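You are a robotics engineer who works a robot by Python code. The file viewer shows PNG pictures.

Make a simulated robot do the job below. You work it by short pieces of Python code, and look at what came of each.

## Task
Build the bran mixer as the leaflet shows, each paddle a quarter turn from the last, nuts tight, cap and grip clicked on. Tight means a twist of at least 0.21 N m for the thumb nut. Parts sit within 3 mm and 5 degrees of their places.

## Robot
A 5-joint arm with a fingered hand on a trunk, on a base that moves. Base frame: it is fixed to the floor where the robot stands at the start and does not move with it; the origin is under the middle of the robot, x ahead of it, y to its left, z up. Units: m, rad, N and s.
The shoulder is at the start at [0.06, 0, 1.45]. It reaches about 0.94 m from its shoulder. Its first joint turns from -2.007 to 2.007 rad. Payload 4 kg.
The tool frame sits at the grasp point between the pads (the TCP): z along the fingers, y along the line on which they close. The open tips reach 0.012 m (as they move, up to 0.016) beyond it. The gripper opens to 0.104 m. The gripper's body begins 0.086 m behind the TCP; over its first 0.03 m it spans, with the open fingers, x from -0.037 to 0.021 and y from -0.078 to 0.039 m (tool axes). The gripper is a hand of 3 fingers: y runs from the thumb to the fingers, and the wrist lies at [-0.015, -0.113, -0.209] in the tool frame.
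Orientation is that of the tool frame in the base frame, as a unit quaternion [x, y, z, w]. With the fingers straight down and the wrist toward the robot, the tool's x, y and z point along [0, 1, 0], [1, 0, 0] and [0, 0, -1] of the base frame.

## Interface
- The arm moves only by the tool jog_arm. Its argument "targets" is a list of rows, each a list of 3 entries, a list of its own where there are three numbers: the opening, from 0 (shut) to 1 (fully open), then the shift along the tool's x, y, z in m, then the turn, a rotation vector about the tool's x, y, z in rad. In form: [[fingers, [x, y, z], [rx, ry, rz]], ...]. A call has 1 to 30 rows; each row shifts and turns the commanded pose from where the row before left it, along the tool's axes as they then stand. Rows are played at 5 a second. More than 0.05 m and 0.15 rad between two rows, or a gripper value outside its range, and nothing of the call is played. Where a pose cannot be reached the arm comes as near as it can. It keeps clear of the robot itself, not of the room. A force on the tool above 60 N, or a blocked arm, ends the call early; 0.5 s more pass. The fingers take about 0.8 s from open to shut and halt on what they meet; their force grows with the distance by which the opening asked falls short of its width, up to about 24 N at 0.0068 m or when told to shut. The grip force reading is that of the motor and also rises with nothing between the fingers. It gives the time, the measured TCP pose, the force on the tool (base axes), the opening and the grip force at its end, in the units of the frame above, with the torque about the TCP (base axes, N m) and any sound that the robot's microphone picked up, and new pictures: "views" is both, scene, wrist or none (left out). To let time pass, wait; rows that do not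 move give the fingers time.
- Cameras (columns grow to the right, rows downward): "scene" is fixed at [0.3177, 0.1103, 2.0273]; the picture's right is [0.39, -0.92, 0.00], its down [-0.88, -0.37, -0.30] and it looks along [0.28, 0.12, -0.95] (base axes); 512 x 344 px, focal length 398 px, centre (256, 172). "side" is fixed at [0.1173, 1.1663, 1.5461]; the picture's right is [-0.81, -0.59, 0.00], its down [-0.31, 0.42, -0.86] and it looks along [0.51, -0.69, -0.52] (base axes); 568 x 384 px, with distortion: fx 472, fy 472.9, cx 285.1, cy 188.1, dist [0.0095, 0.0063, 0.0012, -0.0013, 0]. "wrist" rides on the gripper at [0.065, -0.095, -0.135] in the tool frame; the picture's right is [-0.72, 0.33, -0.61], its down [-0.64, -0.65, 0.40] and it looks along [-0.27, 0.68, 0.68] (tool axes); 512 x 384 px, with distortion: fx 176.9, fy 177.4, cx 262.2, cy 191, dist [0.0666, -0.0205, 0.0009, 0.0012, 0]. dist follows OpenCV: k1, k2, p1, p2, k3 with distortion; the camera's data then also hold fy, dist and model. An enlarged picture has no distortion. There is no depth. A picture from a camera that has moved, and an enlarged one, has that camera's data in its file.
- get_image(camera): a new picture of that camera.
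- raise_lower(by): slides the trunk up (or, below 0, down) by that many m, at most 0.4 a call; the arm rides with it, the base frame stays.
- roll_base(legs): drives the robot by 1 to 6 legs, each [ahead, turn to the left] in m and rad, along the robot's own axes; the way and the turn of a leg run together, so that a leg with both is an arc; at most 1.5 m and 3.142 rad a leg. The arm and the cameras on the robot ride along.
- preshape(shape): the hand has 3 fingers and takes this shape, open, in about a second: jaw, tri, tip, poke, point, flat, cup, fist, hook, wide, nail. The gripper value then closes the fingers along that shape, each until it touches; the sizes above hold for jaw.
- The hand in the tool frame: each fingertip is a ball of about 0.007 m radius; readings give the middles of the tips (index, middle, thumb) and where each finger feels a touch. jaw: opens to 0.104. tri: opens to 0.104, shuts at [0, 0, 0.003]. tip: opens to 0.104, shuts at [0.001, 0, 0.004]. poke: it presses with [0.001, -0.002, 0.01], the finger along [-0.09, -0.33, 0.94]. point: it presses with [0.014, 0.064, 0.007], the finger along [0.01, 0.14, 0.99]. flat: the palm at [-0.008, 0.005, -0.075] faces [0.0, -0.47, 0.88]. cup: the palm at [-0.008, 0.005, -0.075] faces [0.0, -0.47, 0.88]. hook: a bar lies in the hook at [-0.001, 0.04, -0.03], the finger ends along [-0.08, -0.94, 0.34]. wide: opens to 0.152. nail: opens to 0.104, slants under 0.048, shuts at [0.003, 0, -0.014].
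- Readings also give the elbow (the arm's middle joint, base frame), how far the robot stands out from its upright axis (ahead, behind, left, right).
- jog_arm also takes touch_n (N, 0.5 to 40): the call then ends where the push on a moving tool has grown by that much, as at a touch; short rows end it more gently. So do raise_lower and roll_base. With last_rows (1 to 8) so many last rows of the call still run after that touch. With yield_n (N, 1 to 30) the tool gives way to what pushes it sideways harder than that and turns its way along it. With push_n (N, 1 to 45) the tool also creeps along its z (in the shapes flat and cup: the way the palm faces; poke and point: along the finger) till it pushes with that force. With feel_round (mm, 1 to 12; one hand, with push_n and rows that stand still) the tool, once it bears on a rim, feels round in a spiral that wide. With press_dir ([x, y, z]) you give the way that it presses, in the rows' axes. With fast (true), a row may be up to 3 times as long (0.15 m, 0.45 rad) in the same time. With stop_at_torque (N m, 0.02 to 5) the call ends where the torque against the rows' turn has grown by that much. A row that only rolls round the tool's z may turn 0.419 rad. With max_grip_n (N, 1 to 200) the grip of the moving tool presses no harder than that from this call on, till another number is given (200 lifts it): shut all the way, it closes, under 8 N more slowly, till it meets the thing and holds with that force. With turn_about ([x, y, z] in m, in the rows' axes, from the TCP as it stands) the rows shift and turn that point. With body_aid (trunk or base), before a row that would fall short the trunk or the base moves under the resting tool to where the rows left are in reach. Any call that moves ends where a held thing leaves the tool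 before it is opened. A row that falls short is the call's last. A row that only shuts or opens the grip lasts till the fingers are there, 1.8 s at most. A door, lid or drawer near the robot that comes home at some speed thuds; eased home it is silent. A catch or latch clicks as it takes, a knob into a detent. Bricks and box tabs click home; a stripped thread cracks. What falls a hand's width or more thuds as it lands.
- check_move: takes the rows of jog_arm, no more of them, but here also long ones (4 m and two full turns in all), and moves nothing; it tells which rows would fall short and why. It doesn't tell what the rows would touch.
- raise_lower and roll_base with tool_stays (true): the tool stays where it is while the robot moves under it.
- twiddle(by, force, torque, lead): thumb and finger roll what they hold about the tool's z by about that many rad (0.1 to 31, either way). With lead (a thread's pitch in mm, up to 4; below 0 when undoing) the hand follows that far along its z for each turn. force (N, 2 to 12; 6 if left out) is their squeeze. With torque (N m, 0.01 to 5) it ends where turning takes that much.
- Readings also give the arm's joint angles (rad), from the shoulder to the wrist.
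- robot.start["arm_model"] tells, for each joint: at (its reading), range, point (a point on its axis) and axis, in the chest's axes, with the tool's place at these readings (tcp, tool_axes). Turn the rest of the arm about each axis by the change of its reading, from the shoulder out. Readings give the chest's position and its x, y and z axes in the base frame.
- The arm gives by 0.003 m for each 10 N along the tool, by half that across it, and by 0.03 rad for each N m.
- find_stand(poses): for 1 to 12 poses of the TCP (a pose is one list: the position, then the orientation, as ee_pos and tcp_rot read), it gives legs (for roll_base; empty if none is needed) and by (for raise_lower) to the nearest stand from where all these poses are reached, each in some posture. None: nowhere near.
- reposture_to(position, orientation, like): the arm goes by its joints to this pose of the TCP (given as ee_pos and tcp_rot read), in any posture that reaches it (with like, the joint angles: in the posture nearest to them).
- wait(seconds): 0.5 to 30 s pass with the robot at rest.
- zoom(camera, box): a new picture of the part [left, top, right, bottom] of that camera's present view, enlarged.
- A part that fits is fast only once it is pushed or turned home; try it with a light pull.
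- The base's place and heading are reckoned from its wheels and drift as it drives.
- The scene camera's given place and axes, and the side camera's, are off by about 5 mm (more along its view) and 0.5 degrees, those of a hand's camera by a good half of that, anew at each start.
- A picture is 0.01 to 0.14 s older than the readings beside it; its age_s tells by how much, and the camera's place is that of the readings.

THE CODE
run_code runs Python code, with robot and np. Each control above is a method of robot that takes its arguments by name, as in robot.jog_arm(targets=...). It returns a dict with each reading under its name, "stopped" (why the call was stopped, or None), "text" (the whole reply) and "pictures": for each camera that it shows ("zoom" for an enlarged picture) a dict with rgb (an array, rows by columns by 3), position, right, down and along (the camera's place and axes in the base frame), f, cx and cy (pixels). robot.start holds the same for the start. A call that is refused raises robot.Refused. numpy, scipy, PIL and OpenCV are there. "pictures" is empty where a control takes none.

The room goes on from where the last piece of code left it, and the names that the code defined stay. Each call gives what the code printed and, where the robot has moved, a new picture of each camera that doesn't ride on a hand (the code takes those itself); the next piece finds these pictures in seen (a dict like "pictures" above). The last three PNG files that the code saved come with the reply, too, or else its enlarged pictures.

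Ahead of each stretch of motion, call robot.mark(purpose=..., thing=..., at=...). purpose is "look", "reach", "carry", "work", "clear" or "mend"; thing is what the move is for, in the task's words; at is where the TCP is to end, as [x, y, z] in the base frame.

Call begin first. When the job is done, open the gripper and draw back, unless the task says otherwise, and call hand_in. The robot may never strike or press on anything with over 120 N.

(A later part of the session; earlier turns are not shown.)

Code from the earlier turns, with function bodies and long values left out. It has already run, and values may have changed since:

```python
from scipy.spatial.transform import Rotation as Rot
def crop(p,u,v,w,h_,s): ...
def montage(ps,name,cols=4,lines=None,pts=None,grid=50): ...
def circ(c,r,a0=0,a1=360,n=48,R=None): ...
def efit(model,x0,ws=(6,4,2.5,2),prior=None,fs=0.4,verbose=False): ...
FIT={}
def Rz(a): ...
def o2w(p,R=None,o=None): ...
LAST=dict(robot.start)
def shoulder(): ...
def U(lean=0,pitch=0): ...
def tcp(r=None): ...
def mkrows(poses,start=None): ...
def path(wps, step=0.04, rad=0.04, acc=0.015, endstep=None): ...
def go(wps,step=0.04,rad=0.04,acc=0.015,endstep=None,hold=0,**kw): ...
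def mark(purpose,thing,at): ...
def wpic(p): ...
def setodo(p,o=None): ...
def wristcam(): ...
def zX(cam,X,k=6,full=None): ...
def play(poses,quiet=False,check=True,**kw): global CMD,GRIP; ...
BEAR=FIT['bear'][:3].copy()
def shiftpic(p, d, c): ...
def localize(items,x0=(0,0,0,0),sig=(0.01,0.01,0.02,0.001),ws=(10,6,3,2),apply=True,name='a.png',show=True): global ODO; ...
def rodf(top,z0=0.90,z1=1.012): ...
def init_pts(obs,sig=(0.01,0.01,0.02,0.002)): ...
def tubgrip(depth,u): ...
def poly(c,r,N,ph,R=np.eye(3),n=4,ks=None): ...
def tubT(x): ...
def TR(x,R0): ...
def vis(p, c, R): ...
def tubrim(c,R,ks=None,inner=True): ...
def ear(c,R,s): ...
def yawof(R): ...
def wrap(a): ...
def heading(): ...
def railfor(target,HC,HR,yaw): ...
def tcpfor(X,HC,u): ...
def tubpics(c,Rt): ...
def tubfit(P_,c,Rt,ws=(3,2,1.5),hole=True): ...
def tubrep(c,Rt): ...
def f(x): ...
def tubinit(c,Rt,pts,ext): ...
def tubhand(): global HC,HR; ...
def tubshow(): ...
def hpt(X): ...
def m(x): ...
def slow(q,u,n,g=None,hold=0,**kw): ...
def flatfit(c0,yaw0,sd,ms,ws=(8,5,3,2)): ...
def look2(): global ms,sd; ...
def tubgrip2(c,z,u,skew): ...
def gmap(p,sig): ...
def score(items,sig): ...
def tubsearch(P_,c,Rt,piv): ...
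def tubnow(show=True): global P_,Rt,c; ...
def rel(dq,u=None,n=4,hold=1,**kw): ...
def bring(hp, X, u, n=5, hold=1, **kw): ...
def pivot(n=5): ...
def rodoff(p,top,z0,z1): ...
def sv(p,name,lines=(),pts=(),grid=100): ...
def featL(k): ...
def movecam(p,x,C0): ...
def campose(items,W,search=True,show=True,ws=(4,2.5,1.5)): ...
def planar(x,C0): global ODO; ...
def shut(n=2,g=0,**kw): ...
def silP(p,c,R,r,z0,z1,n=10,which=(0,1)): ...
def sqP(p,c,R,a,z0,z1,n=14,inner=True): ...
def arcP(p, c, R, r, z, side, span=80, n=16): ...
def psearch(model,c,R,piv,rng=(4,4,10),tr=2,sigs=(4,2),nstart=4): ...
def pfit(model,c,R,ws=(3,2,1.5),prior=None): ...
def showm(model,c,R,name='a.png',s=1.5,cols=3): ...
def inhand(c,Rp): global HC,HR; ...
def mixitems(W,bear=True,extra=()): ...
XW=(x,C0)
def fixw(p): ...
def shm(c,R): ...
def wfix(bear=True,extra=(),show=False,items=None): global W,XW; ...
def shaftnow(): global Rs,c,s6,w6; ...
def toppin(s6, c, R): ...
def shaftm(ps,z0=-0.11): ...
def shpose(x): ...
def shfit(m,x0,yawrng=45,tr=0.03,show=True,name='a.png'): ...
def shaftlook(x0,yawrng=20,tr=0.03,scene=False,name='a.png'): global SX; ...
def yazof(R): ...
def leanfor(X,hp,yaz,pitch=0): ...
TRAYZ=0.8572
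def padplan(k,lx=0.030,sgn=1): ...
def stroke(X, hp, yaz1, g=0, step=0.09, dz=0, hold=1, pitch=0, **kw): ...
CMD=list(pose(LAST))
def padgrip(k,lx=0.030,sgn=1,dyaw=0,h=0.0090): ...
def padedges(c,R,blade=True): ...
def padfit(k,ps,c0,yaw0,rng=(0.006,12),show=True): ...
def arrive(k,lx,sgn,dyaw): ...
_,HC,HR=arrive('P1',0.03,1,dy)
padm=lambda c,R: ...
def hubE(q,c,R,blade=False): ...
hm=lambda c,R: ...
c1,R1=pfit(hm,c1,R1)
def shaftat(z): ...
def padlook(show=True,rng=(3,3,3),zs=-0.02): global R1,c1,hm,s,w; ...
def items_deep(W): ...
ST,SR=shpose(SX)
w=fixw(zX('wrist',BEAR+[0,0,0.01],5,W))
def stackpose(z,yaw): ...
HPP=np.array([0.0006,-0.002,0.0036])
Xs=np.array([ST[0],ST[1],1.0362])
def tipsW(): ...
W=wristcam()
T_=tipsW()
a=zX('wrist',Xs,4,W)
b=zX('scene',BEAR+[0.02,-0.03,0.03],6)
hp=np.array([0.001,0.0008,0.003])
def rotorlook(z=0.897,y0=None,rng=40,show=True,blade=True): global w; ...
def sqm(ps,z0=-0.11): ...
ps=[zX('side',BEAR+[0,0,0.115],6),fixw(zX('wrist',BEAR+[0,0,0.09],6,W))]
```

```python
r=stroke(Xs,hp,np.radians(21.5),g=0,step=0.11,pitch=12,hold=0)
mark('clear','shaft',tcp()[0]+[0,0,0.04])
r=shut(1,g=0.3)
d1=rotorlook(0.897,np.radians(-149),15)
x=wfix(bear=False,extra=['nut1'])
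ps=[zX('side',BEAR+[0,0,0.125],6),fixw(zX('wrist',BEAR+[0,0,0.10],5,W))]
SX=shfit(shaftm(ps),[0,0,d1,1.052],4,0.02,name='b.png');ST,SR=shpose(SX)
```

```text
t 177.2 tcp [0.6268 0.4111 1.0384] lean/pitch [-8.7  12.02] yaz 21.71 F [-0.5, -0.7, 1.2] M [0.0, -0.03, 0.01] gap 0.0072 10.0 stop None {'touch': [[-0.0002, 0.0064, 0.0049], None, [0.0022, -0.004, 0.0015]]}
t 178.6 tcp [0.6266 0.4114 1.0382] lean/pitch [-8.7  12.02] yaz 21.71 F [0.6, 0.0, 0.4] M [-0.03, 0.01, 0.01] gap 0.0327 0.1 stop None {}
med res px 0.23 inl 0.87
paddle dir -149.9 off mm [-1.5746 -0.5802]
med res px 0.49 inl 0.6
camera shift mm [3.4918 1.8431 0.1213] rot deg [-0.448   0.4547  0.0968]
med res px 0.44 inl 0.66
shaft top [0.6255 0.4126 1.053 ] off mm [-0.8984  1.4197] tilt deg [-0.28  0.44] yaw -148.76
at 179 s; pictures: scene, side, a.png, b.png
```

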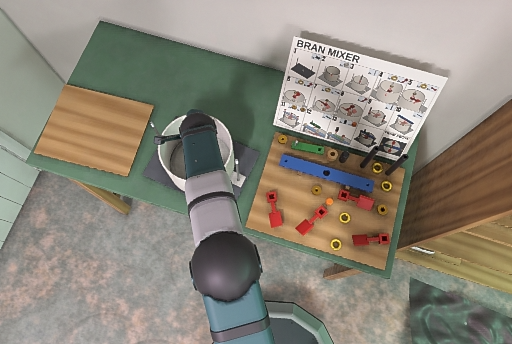

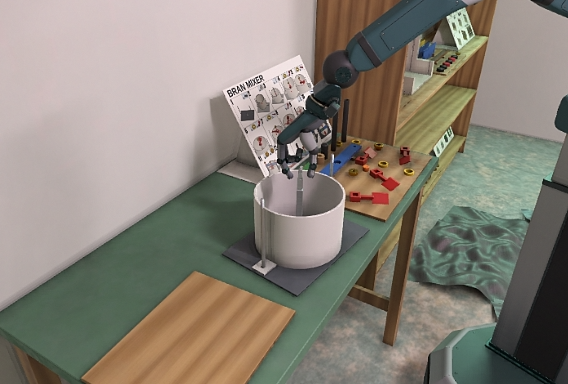

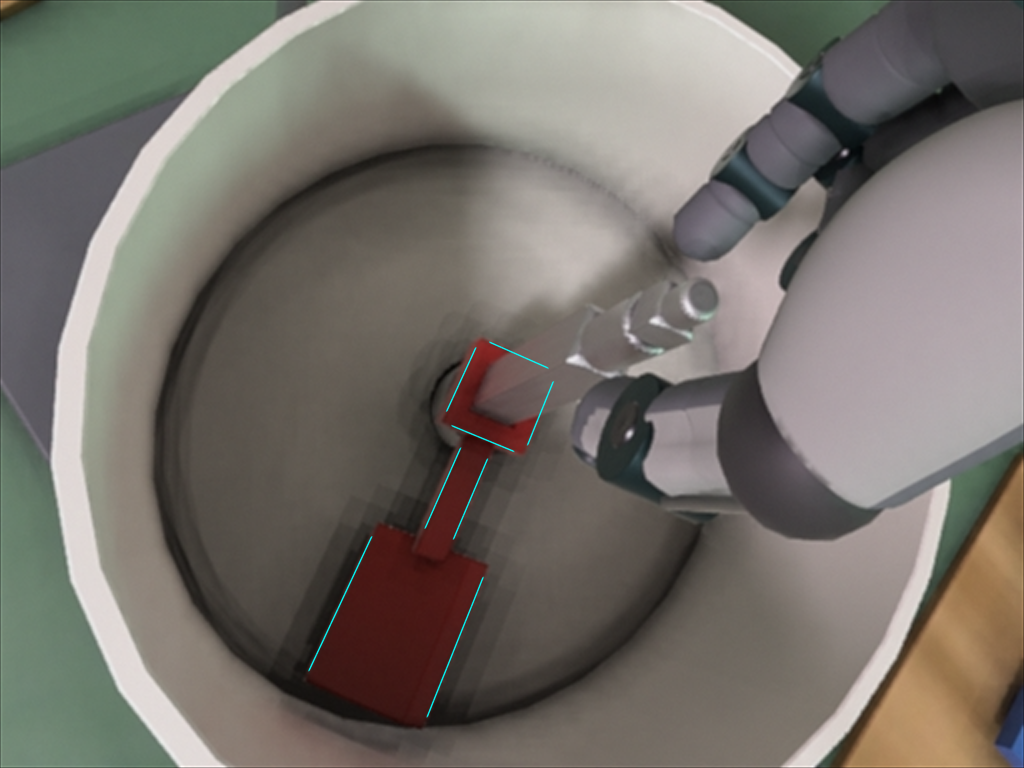

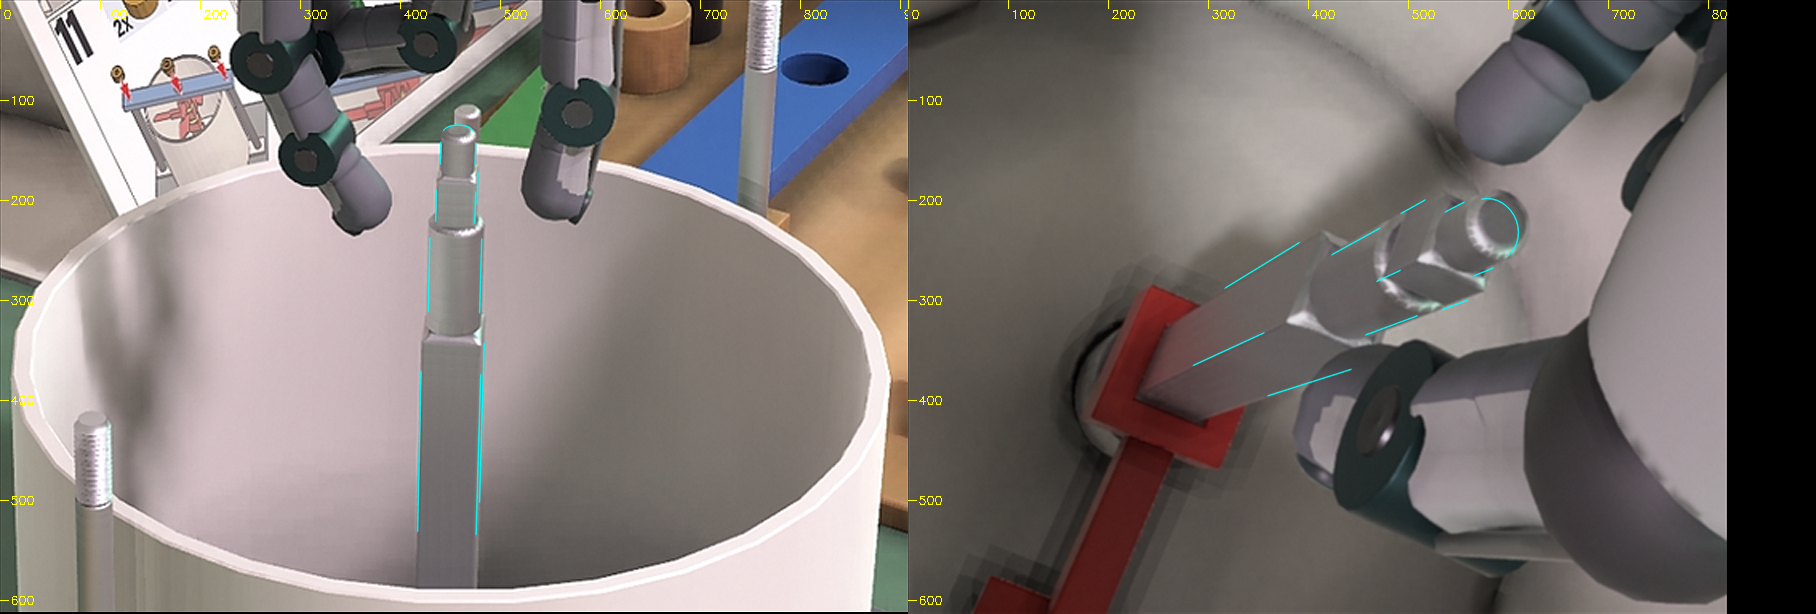

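```python
ROT=d1
def ringpose(k,lean,h=0.0075,pitch=-1.2):
    X=np.array([*FIT[k][:2],TRAYZ+h]);u=U(lean,pitch);return X,u,tcpfor(X,HPR,u)
HPR=np.array([0.0005,-0.0005,0.0034])
X,ur,qr=ringpose('ring1',-26)
p0=o2w(*CMD)[0]
mark('reach','yellow ring 1',qr)
r=go([(p0+[0,0,0.045],U(-9,9),0.34),([0.628,0.24,1.085],U(-14,3),0.44),(qr+[0,0.04,0.10],ur,0.44),(qr+[0,0,0.04],ur,0.44)],step=0.045,rad=0.04,acc=0.015,endstep=0.008,hold=1)
def ringlook(k,extra=(),show=True,zoomk=4):
    # where is the part, as the wrist camera sees it from here (in the arm's own reckoning)
    W=wristcam();c=FIT[k][:3].copy();w=zX('wrist',c,zoomk,W);rs=FIT[k][3:5]
    E=lambda x:[circ([x[0],x[1],c[2]],r_,n=32) for r_ in rs]
    g=np.arange(-0.008,0.0081,0.001)
    G=sorted([(score([(w,np.concatenate(E([c[0]+a,c[1]+b])),1)],2),a,b) for a in g for b in g],reverse=True)
    x=efit(lambda x:[(w,Q) for Q in E(x)],[c[0]+G[0][1],c[1]+G[0][2]],ws=(3,2),verbose=True)
    if show:sv(crop(w,256,192,512,384,2),'a.png',lines=E(x),grid=0)
    print(k,'seen at',x,'off mm',(x-c[:2])*1000);return np.array([x[0],x[1],c[2]])
c=ringlook('ring1')
```

```text
t 182.2 tcp [ 0.6345 -0.0569  0.911 ] lean/pitch [-25.69  -1.31] yaz -35.96 F [0.3, 0.7, -0.5] M [-0.02, -0.01, -0.04] gap 0.0454 0.1 stop None {}
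med res px 0.17 inl 0.81
ring1 seen at [ 0.6336 -0.0531] off mm [0.6176 1.0195]
at 182 s; pictures: scene, side, a.png
```

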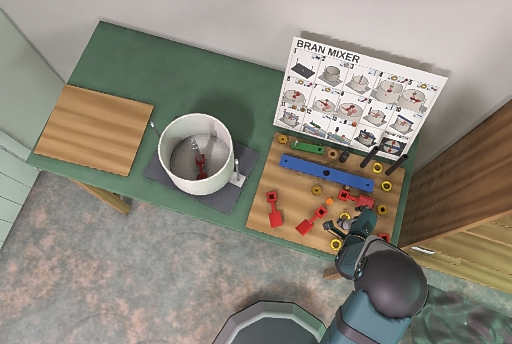

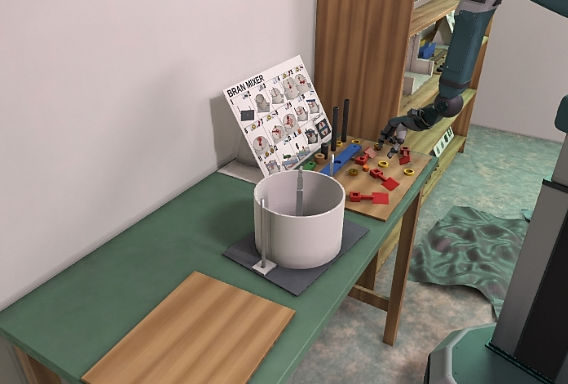

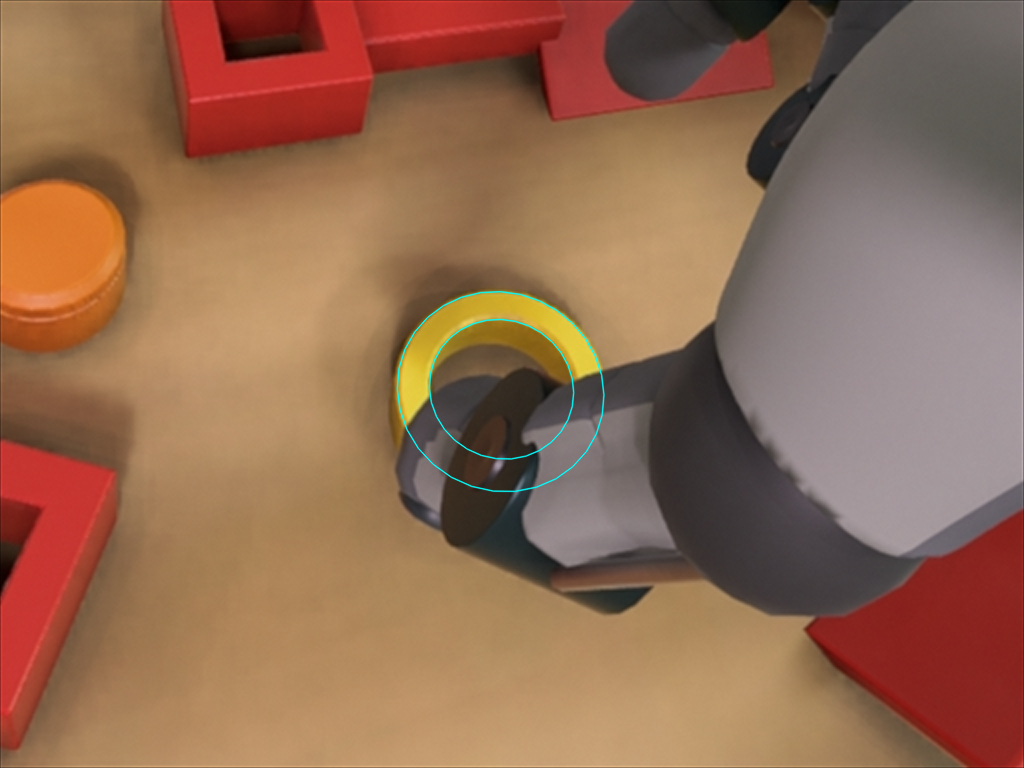

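```python
X=np.array([c[0],c[1],TRAYZ+0.0072])
r=bring(HPR,X+[0,0,0.012],ur,n=3,hold=0)
r=bring(HPR,X,ur,n=3,hold=0,touch_n=2.5)
T_=tipsW();print(T_[0],T_[2],(T_[0]+T_[2])/2-X)
r=shut(2,g=0,max_grip_n=8)
T_=tipsW();print(T_[0],T_[2],(T_[0]+T_[2])/2-X,LAST['fingertips'])
W=wristcam();a=zX('wrist',X,5,W);b=zX('side',X,6)
montage([crop(a,256,192,512,384,1.6),crop(b,284,192,284,192,3.2)],'a.png',cols=2,grid=0)
```

```text
t 183.2 tcp [ 0.6334 -0.0547  0.8799] lean/pitch [-25.72  -1.23] yaz -35.84 F [-0.3, 0.6, -0.4] M [-0.02, 0.0, 0.0] gap 0.0454 0.1 stop None {}
t 184.5 tcp [ 0.6317 -0.0555  0.8702] lean/pitch [-25.72  -1.23] yaz -35.84 F [0.9, 0.8, 0.4] M [0.02, -0.01, 0.01] gap 0.0457 0.2 stop stopped in row 3: the force on the tool changed by as much as was asked; the commanded pose now lies on the row's line, as far along as the tool got {'touch': [None, None, [-0.006, -0.0332, 0.0106]]}
[ 0.6573 -0.072   0.8671] [ 0.608  -0.0362  0.8673] [-0.0009 -0.001   0.0028]
t 186.6 tcp [ 0.6318 -0.0559  0.8704] lean/pitch [-25.69  -1.31] yaz -35.96 F [-0.2, 0.0, 0.7] M [0.08, 0.01, 0.0] gap 0.0234 8.0 stop None {'touch': [[0.0002, 0.0132, 0.0051], None, [-0.0004, -0.0143, 0.0049]]}
[ 0.6466 -0.0645  0.8671] [ 0.6161 -0.0437  0.8672] [-0.0023 -0.001   0.0028] [[0.0, 0.017, 0.0041], [-0.0085, -0.0032, -0.0552], [-0.0006, -0.0199, 0.0027]]
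at 187 s; pictures: scene, side, a.png
```

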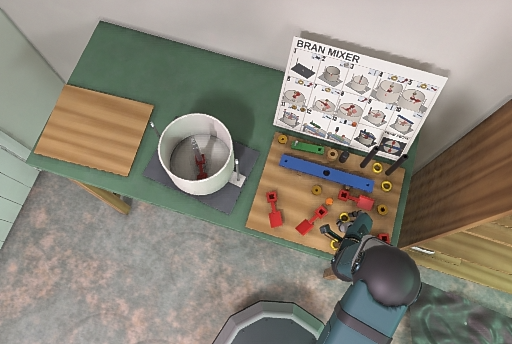

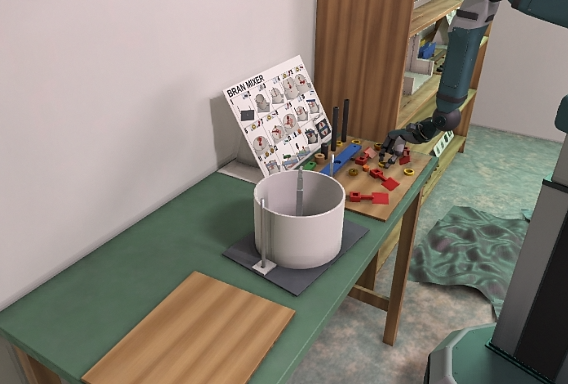

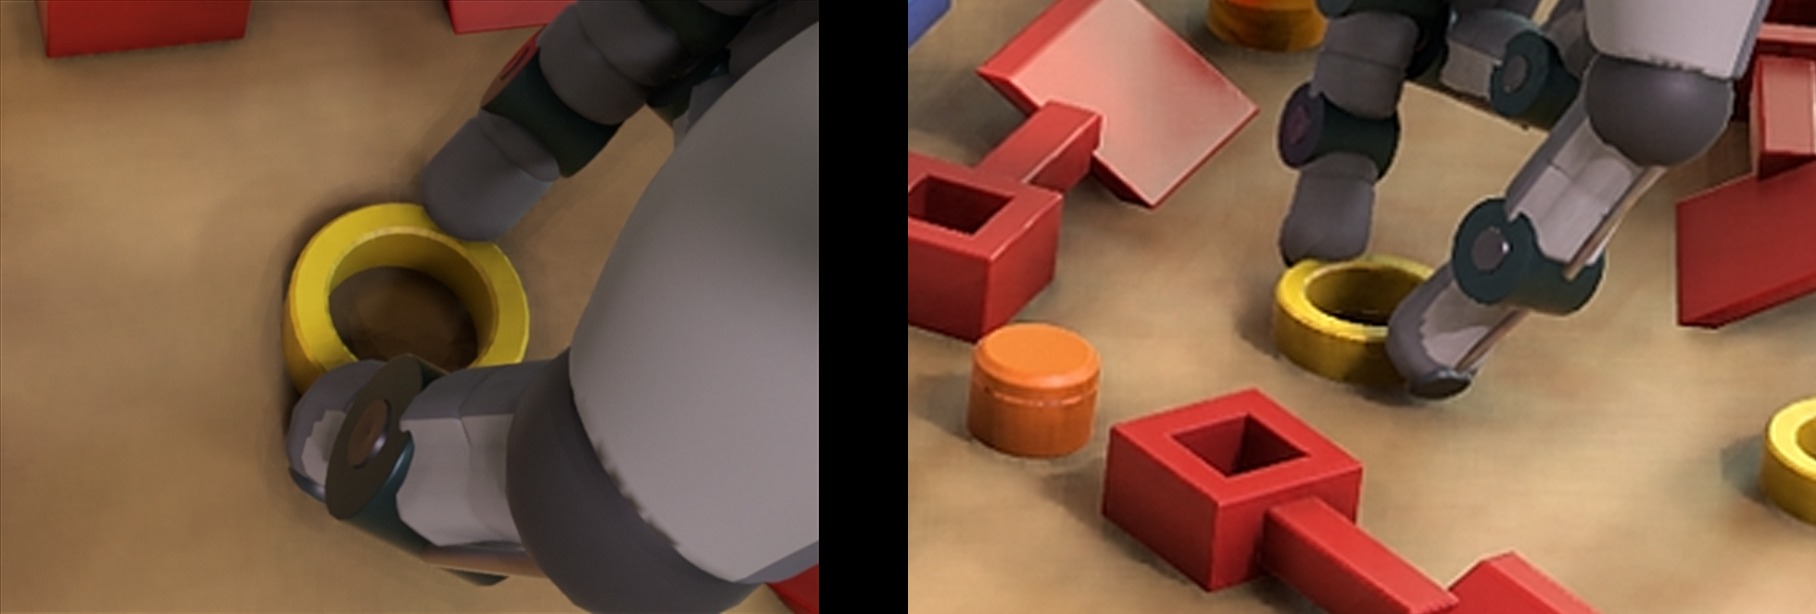

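```python
mark('mend','yellow ring 1',tcp()[0]-[0,0,0.002])
ur=U(-24,1.5)
r=rel([0.0012,0.0016,0],ur,n=1,hold=0,g=0.31)
r=rel([0,0,-0.005],n=2,hold=0,touch_n=2.5)
T_=tipsW();print(T_[0],T_[2],(T_[0]+T_[2])/2-X)
r=shut(2,g=0,max_grip_n=7)
T_=tipsW();print(T_[0],T_[2],(T_[0]+T_[2])/2-X,LAST['fingertips'])
W=wristcam();a=zX('wrist',X,5,W);b=zX('side',X,6)
montage([crop(a,256,192,512,384,1.6),crop(b,284,192,284,192,3.2)],'a.png',cols=2,grid=0)
```

```text
t 187.3 tcp [ 0.6338 -0.0537  0.8709] lean/pitch [-24.33   1.47] yaz -35.92 F [0.6, 0.0, -0.8] M [-0.03, -0.01, 0.0] gap 0.0284 0.1 stop None {}
t 188.3 tcp [ 0.6334 -0.054   0.8703] lean/pitch [-24.24   1.24] yaz -35.82 F [0.3, -1.0, 0.0] M [-0.01, -0.03, 0.0] gap 0.0325 0.1 stop stopped in row 2: the force on the tool changed by as much as was asked; the commanded pose now lies on the row's line, as far along as the tool got {'touch': [[-0.0054, 0.0239, 0.0111], None, None]}
[ 0.6521 -0.0656  0.8659] [ 0.6139 -0.0385  0.8675] [-0.0006  0.0011  0.0023]
t 189.4 tcp [ 0.6334 -0.0537  0.8703] lean/pitch [-24.19   1.39] yaz -35.79 F [0.9, -0.7, 1.1] M [0.01, -0.02, -0.02] gap 0.0249 3.0 stop None {'touch': [[0.0002, 0.0161, 0.0046], None, [0.0006, -0.0118, 0.0036]]}
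[ 0.6514 -0.0642  0.8664] [ 0.6195 -0.0419  0.8672] [0.0019 0.0001 0.0024] [[0.0005, 0.0209, 0.0039], [-0.0088, -0.0031, -0.051], [-0.0001, -0.0181, 0.0038]]
at 189 s; pictures: scene, side, a.png
```

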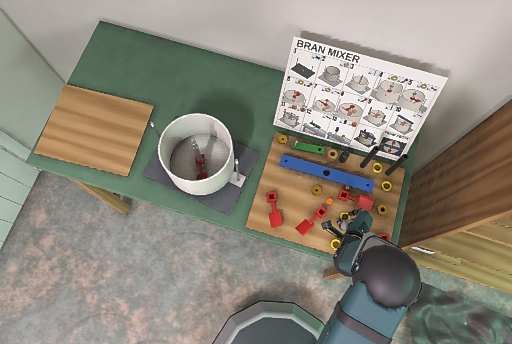

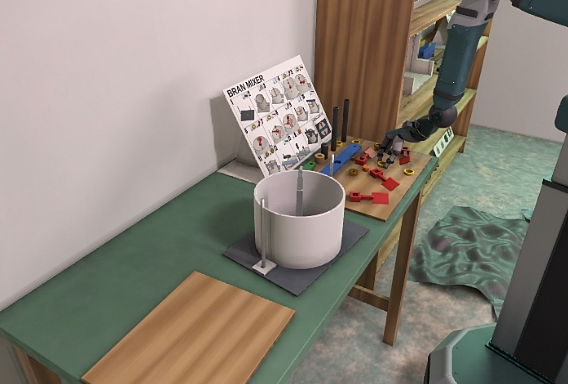

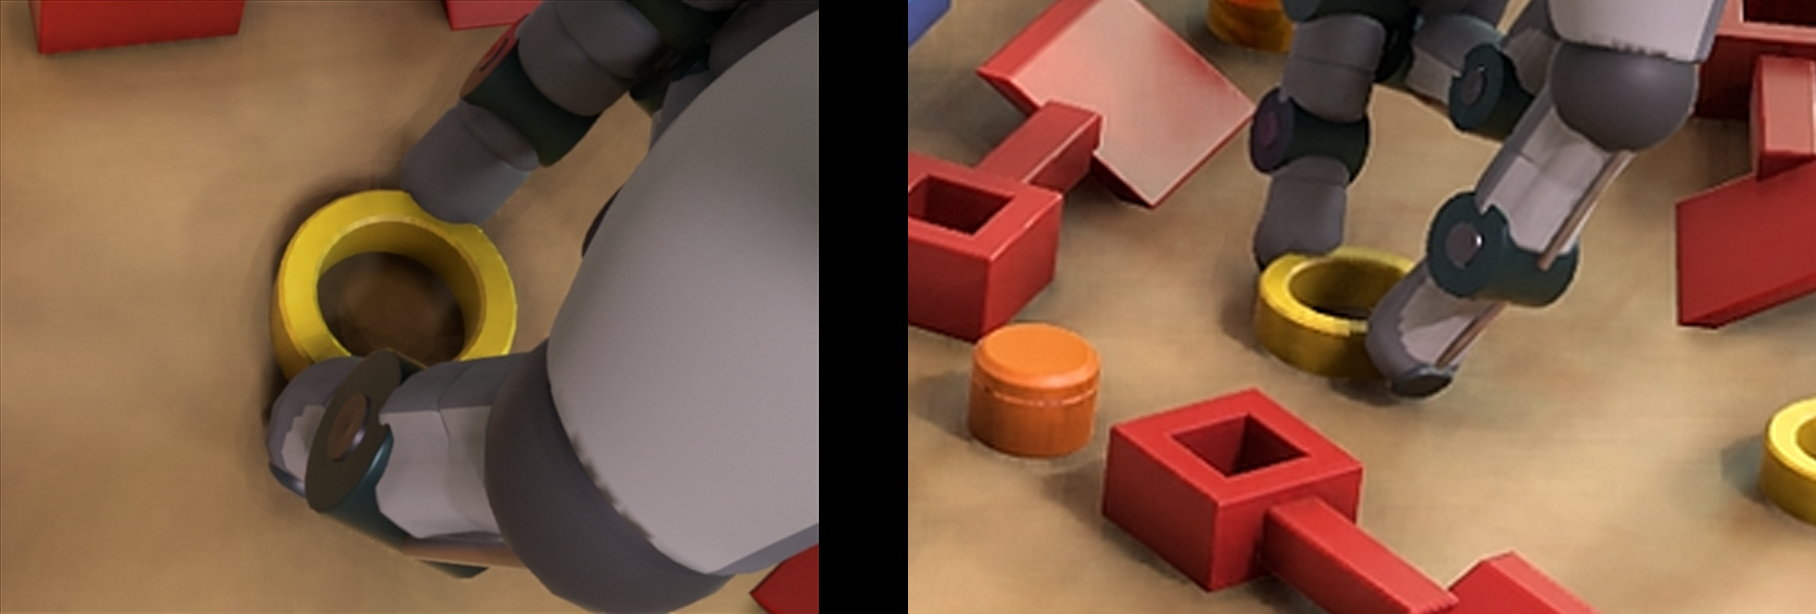

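```python
mark('carry','yellow ring 1',[BEAR[0],BEAR[1],0.925])
r=shut(1,g=0)
r=rel([0,0.003,0.03],n=4,hold=1)
def ringE(q,c,R,ro=0.0149,ri=0.0104,hh=0.009):
    return [circ(c,ro,n=32,R=R),circ(c,ri,n=32,R=R),arcP(q,c,R,ri,-hh,-1,55),arcP(q,c,R,ro,-hh,1,80)]
def heldlook(E,c,Rp,rng=(12,12,0),tr=2,zw=5,cams=('wrist','side'),fix=False):
    global c1,R1,hm,PS
    W_=wristcam() if not fix else W
    PS=[(fixw(zX('wrist',c,zw,W_)) if fix else zX('wrist',c,zw,W_)) if k=='wrist' else zX(k,c,6) for k in cams]
    hm=lambda c,R:[(q,Q) for q in PS for Q in E(q,c,R)]
    c1,R1=psearch(hm,c,Rp,c,rng=rng,tr=tr,nstart=2);c1,R1=pfit(hm,c1,R1,prior=lambda x:np.r_[(x[:3]-c)/0.004,x[3:]/0.2])
    showm(hm,c1,R1,s=1.6);inhand(c1,R1)
T_=tipsW();c=(T_[0]+T_[2])/2+[0,0,-0.0007]
heldlook(ringE,c,np.eye(3))
print(LAST['fingertips'])
```

```text
t 189.7 tcp [ 0.6335 -0.0536  0.8703] lean/pitch [-24.19   1.39] yaz -35.79 F [0.5, -0.2, 0.2] M [-0.01, -0.03, -0.01] gap 0.0255 2.8 stop None {'touch': [[-0.0007, 0.015, 0.0036], None, [-0.0003, -0.0132, 0.0029]]}
t 191.0 tcp [ 0.6339 -0.0495  0.8997] lean/pitch [-24.25   1.39] yaz -35.26 F [-0.5, 0.1, -0.2] M [-0.01, 0.0, 0.01] gap 0.0255 3.6 stop None {'touch': [[0.0, 0.0155, 0.0037], None, [-0.0015, -0.013, 0.0037]]}
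med res px 0.36 inl 0.68
c [ 0.6343 -0.0482  0.8973] up [-0.0501  0.0442  0.9978] yaw -7.58 | in hand [ 0.0002 -0.0003  0.0028] lean/pitch [-24.66   5.19] yaw 27.68
[[0.0005, 0.0198, 0.0037], [-0.0089, -0.0034, -0.0538], [-0.0003, -0.0188, 0.0031]]
at 191 s; pictures: scene, side, a.png
```

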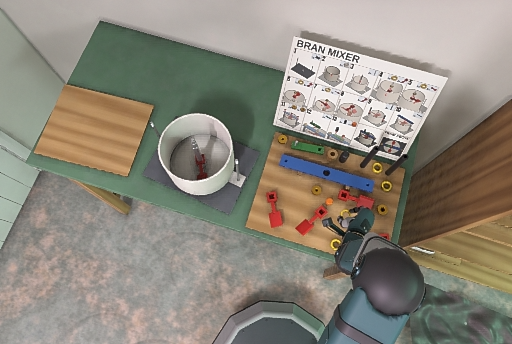

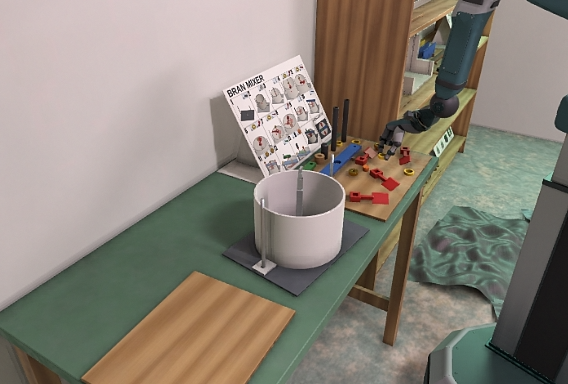

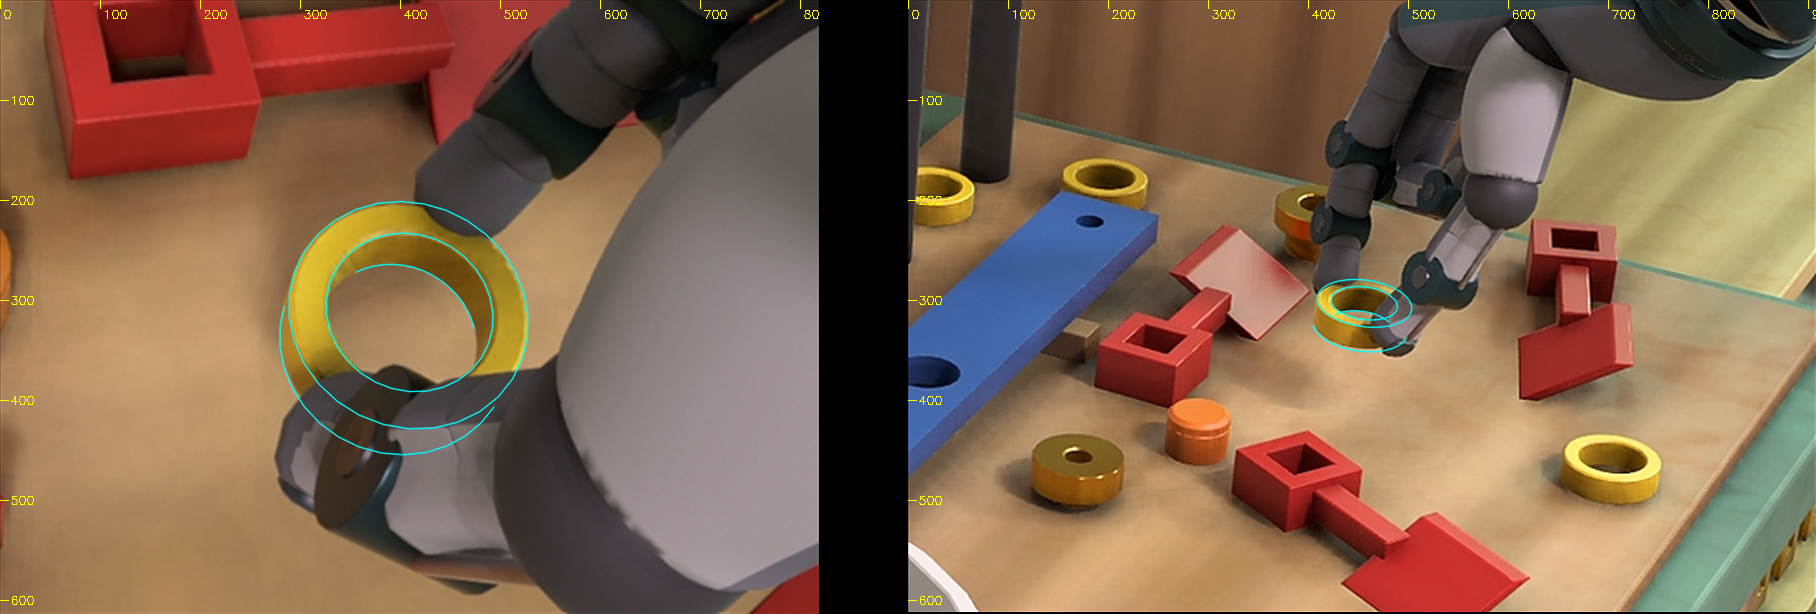

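```python
ur=U(-24.7,4.2);q=tcpfor(ST+[0,0,0.018],HC,ur);p0=o2w(*CMD)[0]
r=go([(p0+[0,0.02,0.10],ur),([0.628,0.22,1.095],ur),(q+[0,-0.015,0.012],ur),(q,ur)],step=0.04,rad=0.06,acc=0.012,endstep=0.006,hold=1)
def overlook(E,rng=(6,6,0),zw=4,shaft=True):
    global SX,ST,SR
    wfix(bear=False,extra=['nut1']);p,R=tcp();x,C0=XW;Q=Rot.from_rotvec(x[3:]).as_matrix();c=Q@(p+R@HC-C0)+C0+x[:3]
    heldlook(E,c,Q@R@HR,rng=rng,fix=True,zw=zw)
    if shaft:
        ps=[zX('side',BEAR+[0,0,0.125],6),fixw(zX('wrist',BEAR+[0,0,0.11],4,W))]
        x=shfit(shaftm(ps),SX,3,0.012,name='b.png');SX=x;ST,SR=shpose(SX)
    print('part - shaft axis mm',(c1-shaftat(c1[2]))*1000)
overlook(ringE)
```

```text
t 195.1 tcp [0.6254 0.4137 1.0718] lean/pitch [-24.82   4.37] yaz 5.44 F [0.0, 0.0, -0.8] M [-0.03, -0.01, -0.01] gap 0.0272 3.8 stop None {'touch': [[0.0004, 0.0145, 0.0039], None, [-0.0018, -0.0133, 0.0038]]}
med res px 0.29 inl 0.65
camera shift mm [1.0125 0.0448 0.5688] rot deg [-0.2138  0.11   -0.122 ]
med res px 0.37 inl 0.69
c [0.6276 0.4151 1.0681] up [-0.0174 -0.0027  0.9998] yaw 20.97 | in hand [-0.0004  0.0026  0.0036] lean/pitch [-24.75   5.37] yaw 15.53
med res px 0.26 inl 0.72
shaft top [0.6263 0.4115 1.054 ] off mm [-0.1004  0.2996] tilt deg [-0.03  0.09] yaw -149.19
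part - shaft axis mm [1.3165 3.5242 0.    ]
at 195 s; pictures: scene, side, a.png, b.png
```

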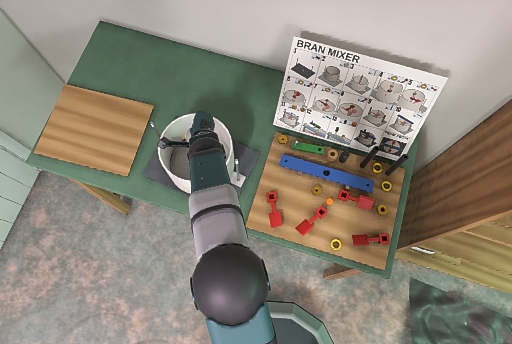

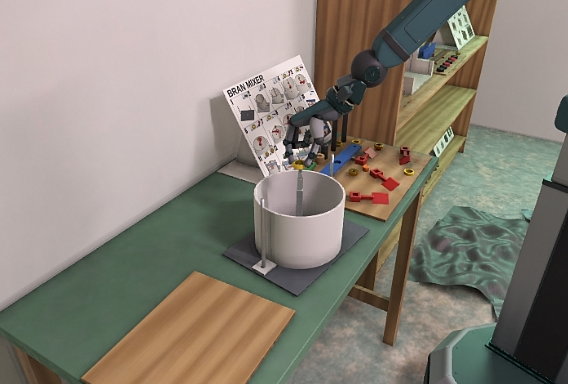

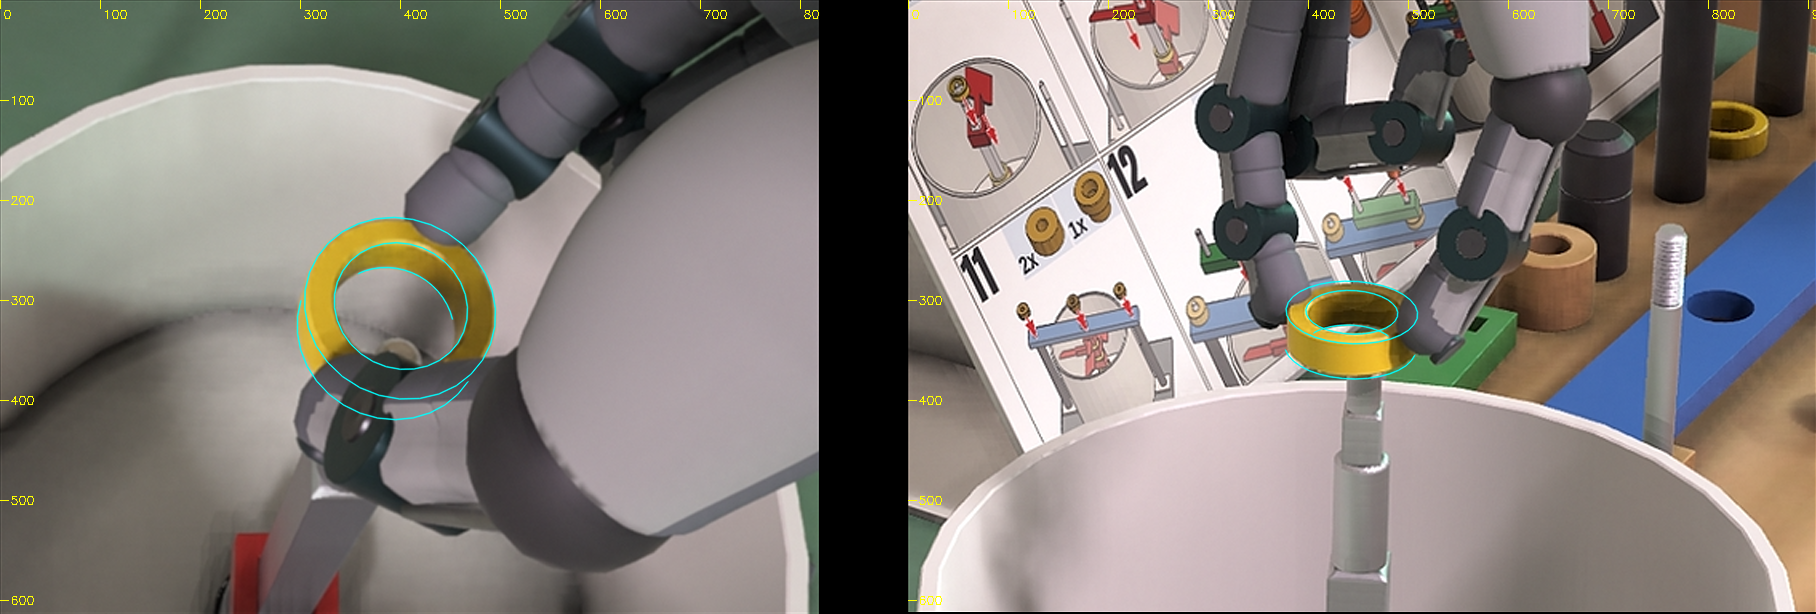

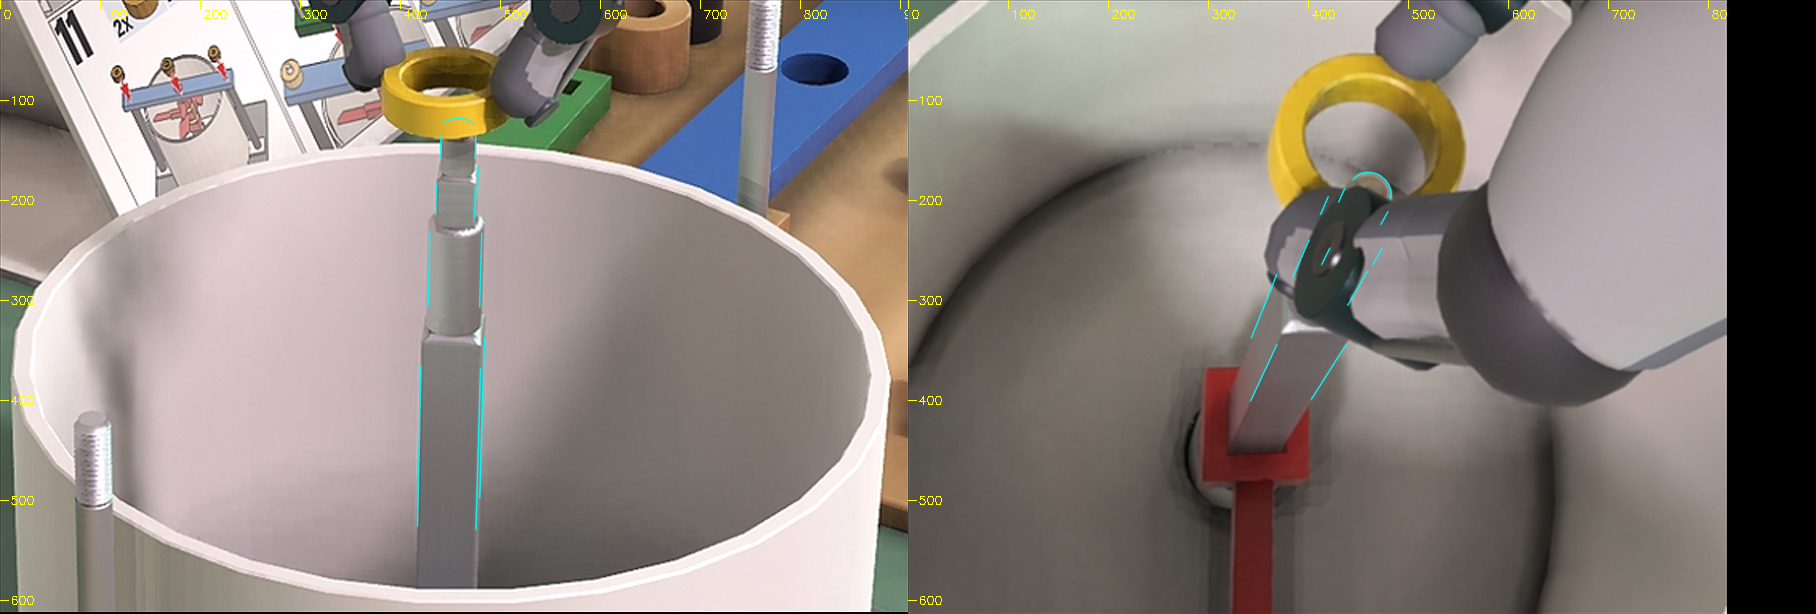

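```python
SX[3]=1.052;ST,SR=shpose(SX)
ur=U(-24.7,5)
d=shaftat(c1[2])-c1
r=rel([d[0]*0.8,d[1]*0.7,-0.004],ur,n=2,hold=0)
r=rel([0,0,-0.051],n=5,hold=1)
overlook(ringE,shaft=False)
```

```text
t 195.7 tcp [0.6254 0.411  1.0685] lean/pitch [-24.59   5.07] yaz 4.92 F [-0.6, 0.0, 0.2] M [-0.02, -0.05, 0.0] gap 0.0272 3.4 stop None {'touch': [[0.0003, 0.0142, 0.0036], None, [-0.0003, -0.0134, 0.0038]]}
t 197.0 tcp [0.625  0.4108 1.0157] lean/pitch [-24.59   5.07] yaz 4.92 F [0.7, 0.2, -0.6] M [-0.02, 0.0, -0.02] gap 0.0272 2.7 stop None {'touch': [[0.0003, 0.015, 0.004], None, [-0.0013, -0.0132, 0.0041]]}
med res px 0.22 inl 0.67
camera shift mm [ 0.0594 -2.0867 -1.0812] rot deg [ 0.2842 -0.4665 -0.0056]
med res px 0.41 inl 0.6
c [0.6271 0.4108 1.012 ] up [ 0.1011 -0.0306  0.9944] yaw 20.48 | in hand [-0.0016  0.0024  0.0031] lean/pitch [-22.34  -0.56] yaw 15.56
part - shaft axis mm [ 0.7848 -0.6327  0.    ]
at 197 s; pictures: scene, side, a.png
```

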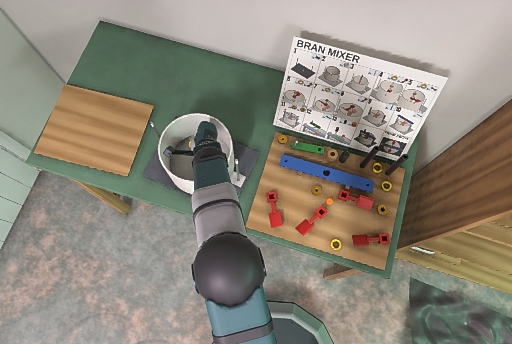

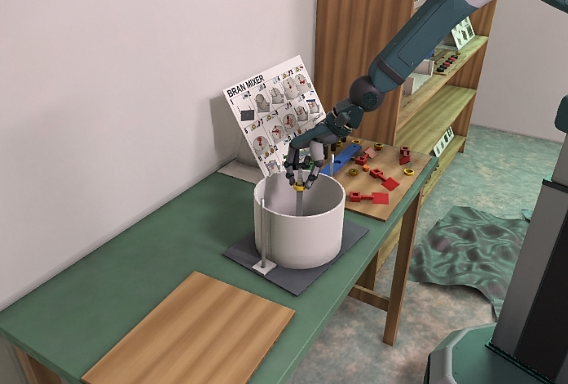

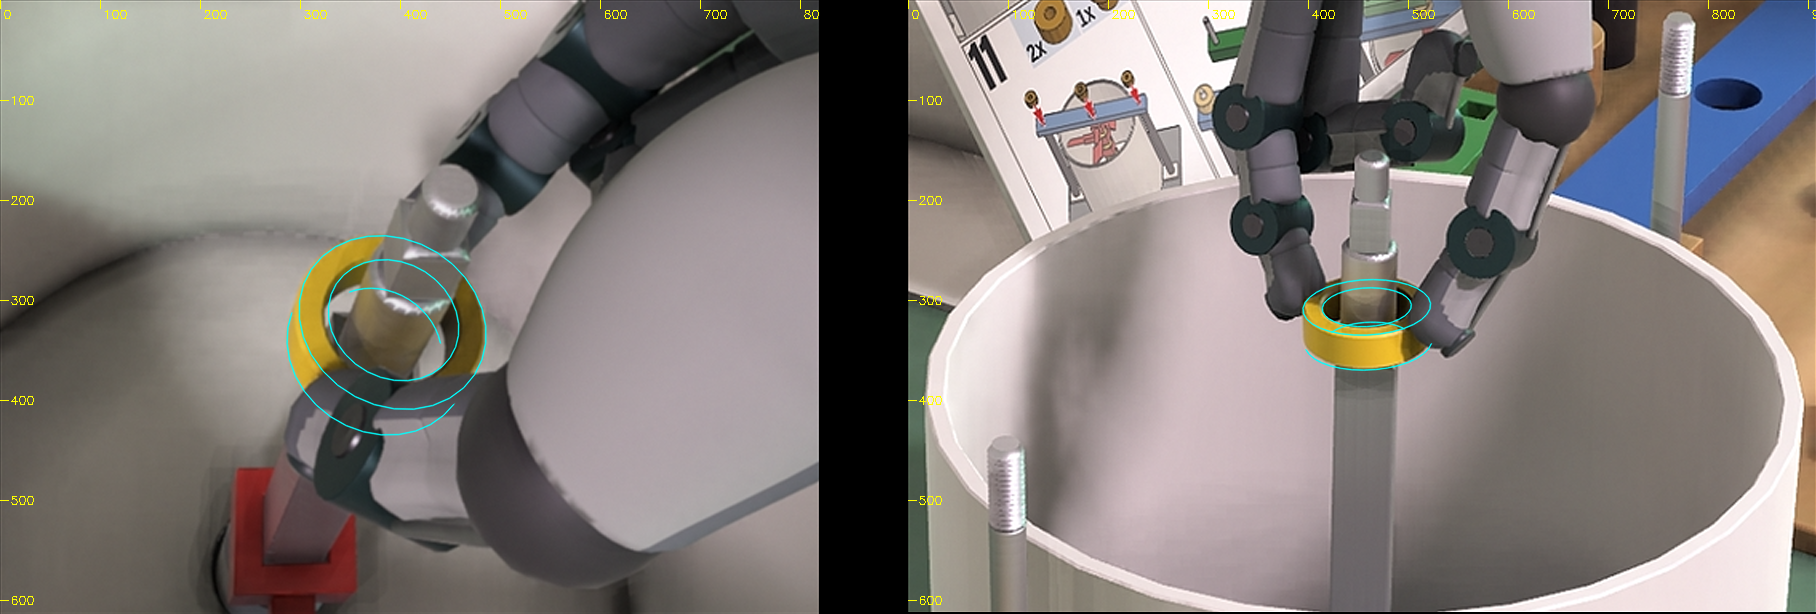

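```python
r=rel([-0.0003,0.0003,-0.016],n=4,hold=1)
W=wristcam();p,R=tcp();c=p+R@HC
a=zX('wrist',c,5,W);b=zX('side',c,6)
montage([crop(a,256,192,512,384,1.6),crop(b,284,192,284,192,3.2)],'a.png',cols=2,grid=0)
```

```text
t 198.1 tcp [0.6244 0.4113 1.0002] lean/pitch [-24.52   5.31] yaz 4.97 F [0.5, 0.7, -0.1] M [0.01, 0.03, -0.02] gap 0.0272 3.3 stop None {'touch': [[0.0004, 0.0148, 0.0041], None, [-0.0012, -0.0139, 0.0033]]}
at 198 s; pictures: scene, side, a.png
```

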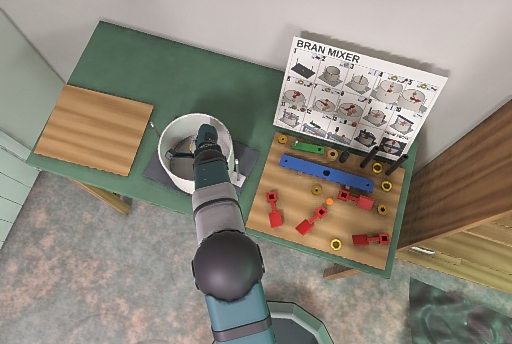

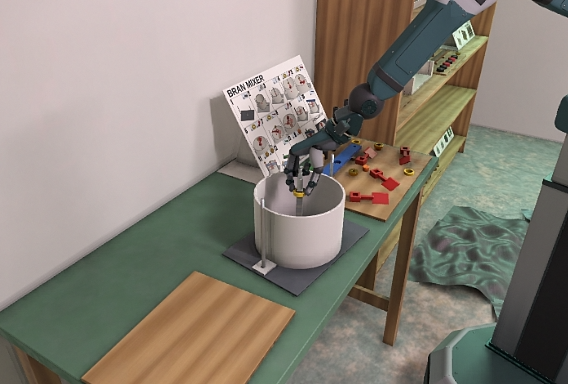

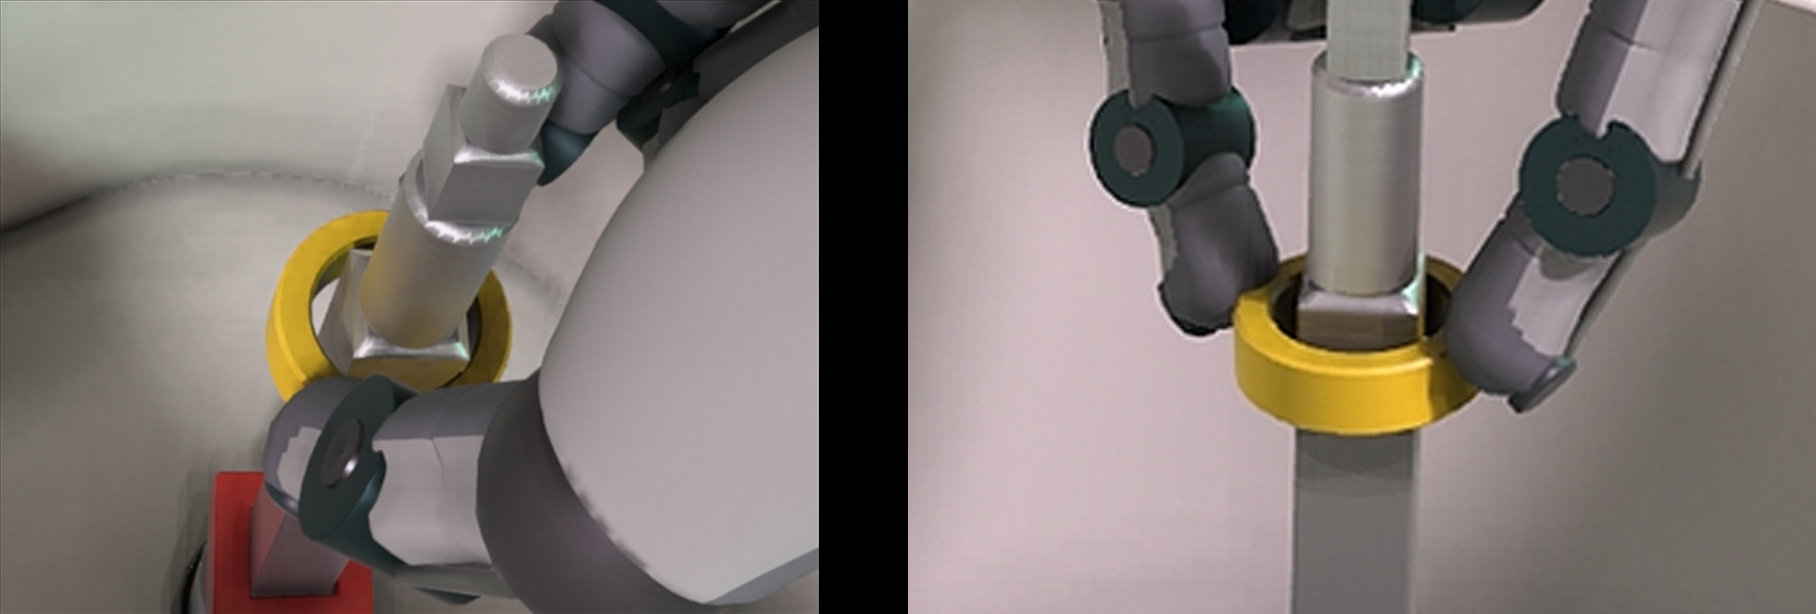

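```python
r=rel([0.0004,0,-0.085],n=10,hold=0,touch_n=3.5)
mark('clear','yellow ring 1',[0.63,0.41,1.08])
r=shut(1,g=0.38)
W=wristcam();c=np.array([BEAR[0],BEAR[1],0.906])
a=zX('wrist',c,5,W);b=zX('side',c+[0,0,0.1],4)
montage([crop(a,256,192,512,384,1.6),crop(b,284,192,568,384,1.6)],'a.png',cols=2,grid=0,lines={0:[circ(c,0.0149),circ(c-[0,0,0.009],0.0149)]})
```

```text
t 202.3 tcp [0.626  0.4107 0.916 ] lean/pitch [-24.59   5.07] yaz 4.92 F [0.4, -0.4, 0.5] M [0.0, 0.0, 0.01] gap 0.0272 2.9 stop None {'touch': [[0.0002, 0.0143, 0.0037], None, [-0.0009, -0.013, 0.004]]}
t 203.5 tcp [0.6259 0.4107 0.9159] lean/pitch [-24.59   5.07] yaz 4.92 F [0.7, 0.4, 1.0] M [0.01, 0.04, 0.0] gap 0.0399 0.0 stop None {}
at 204 s; pictures: scene, side, a.png
```

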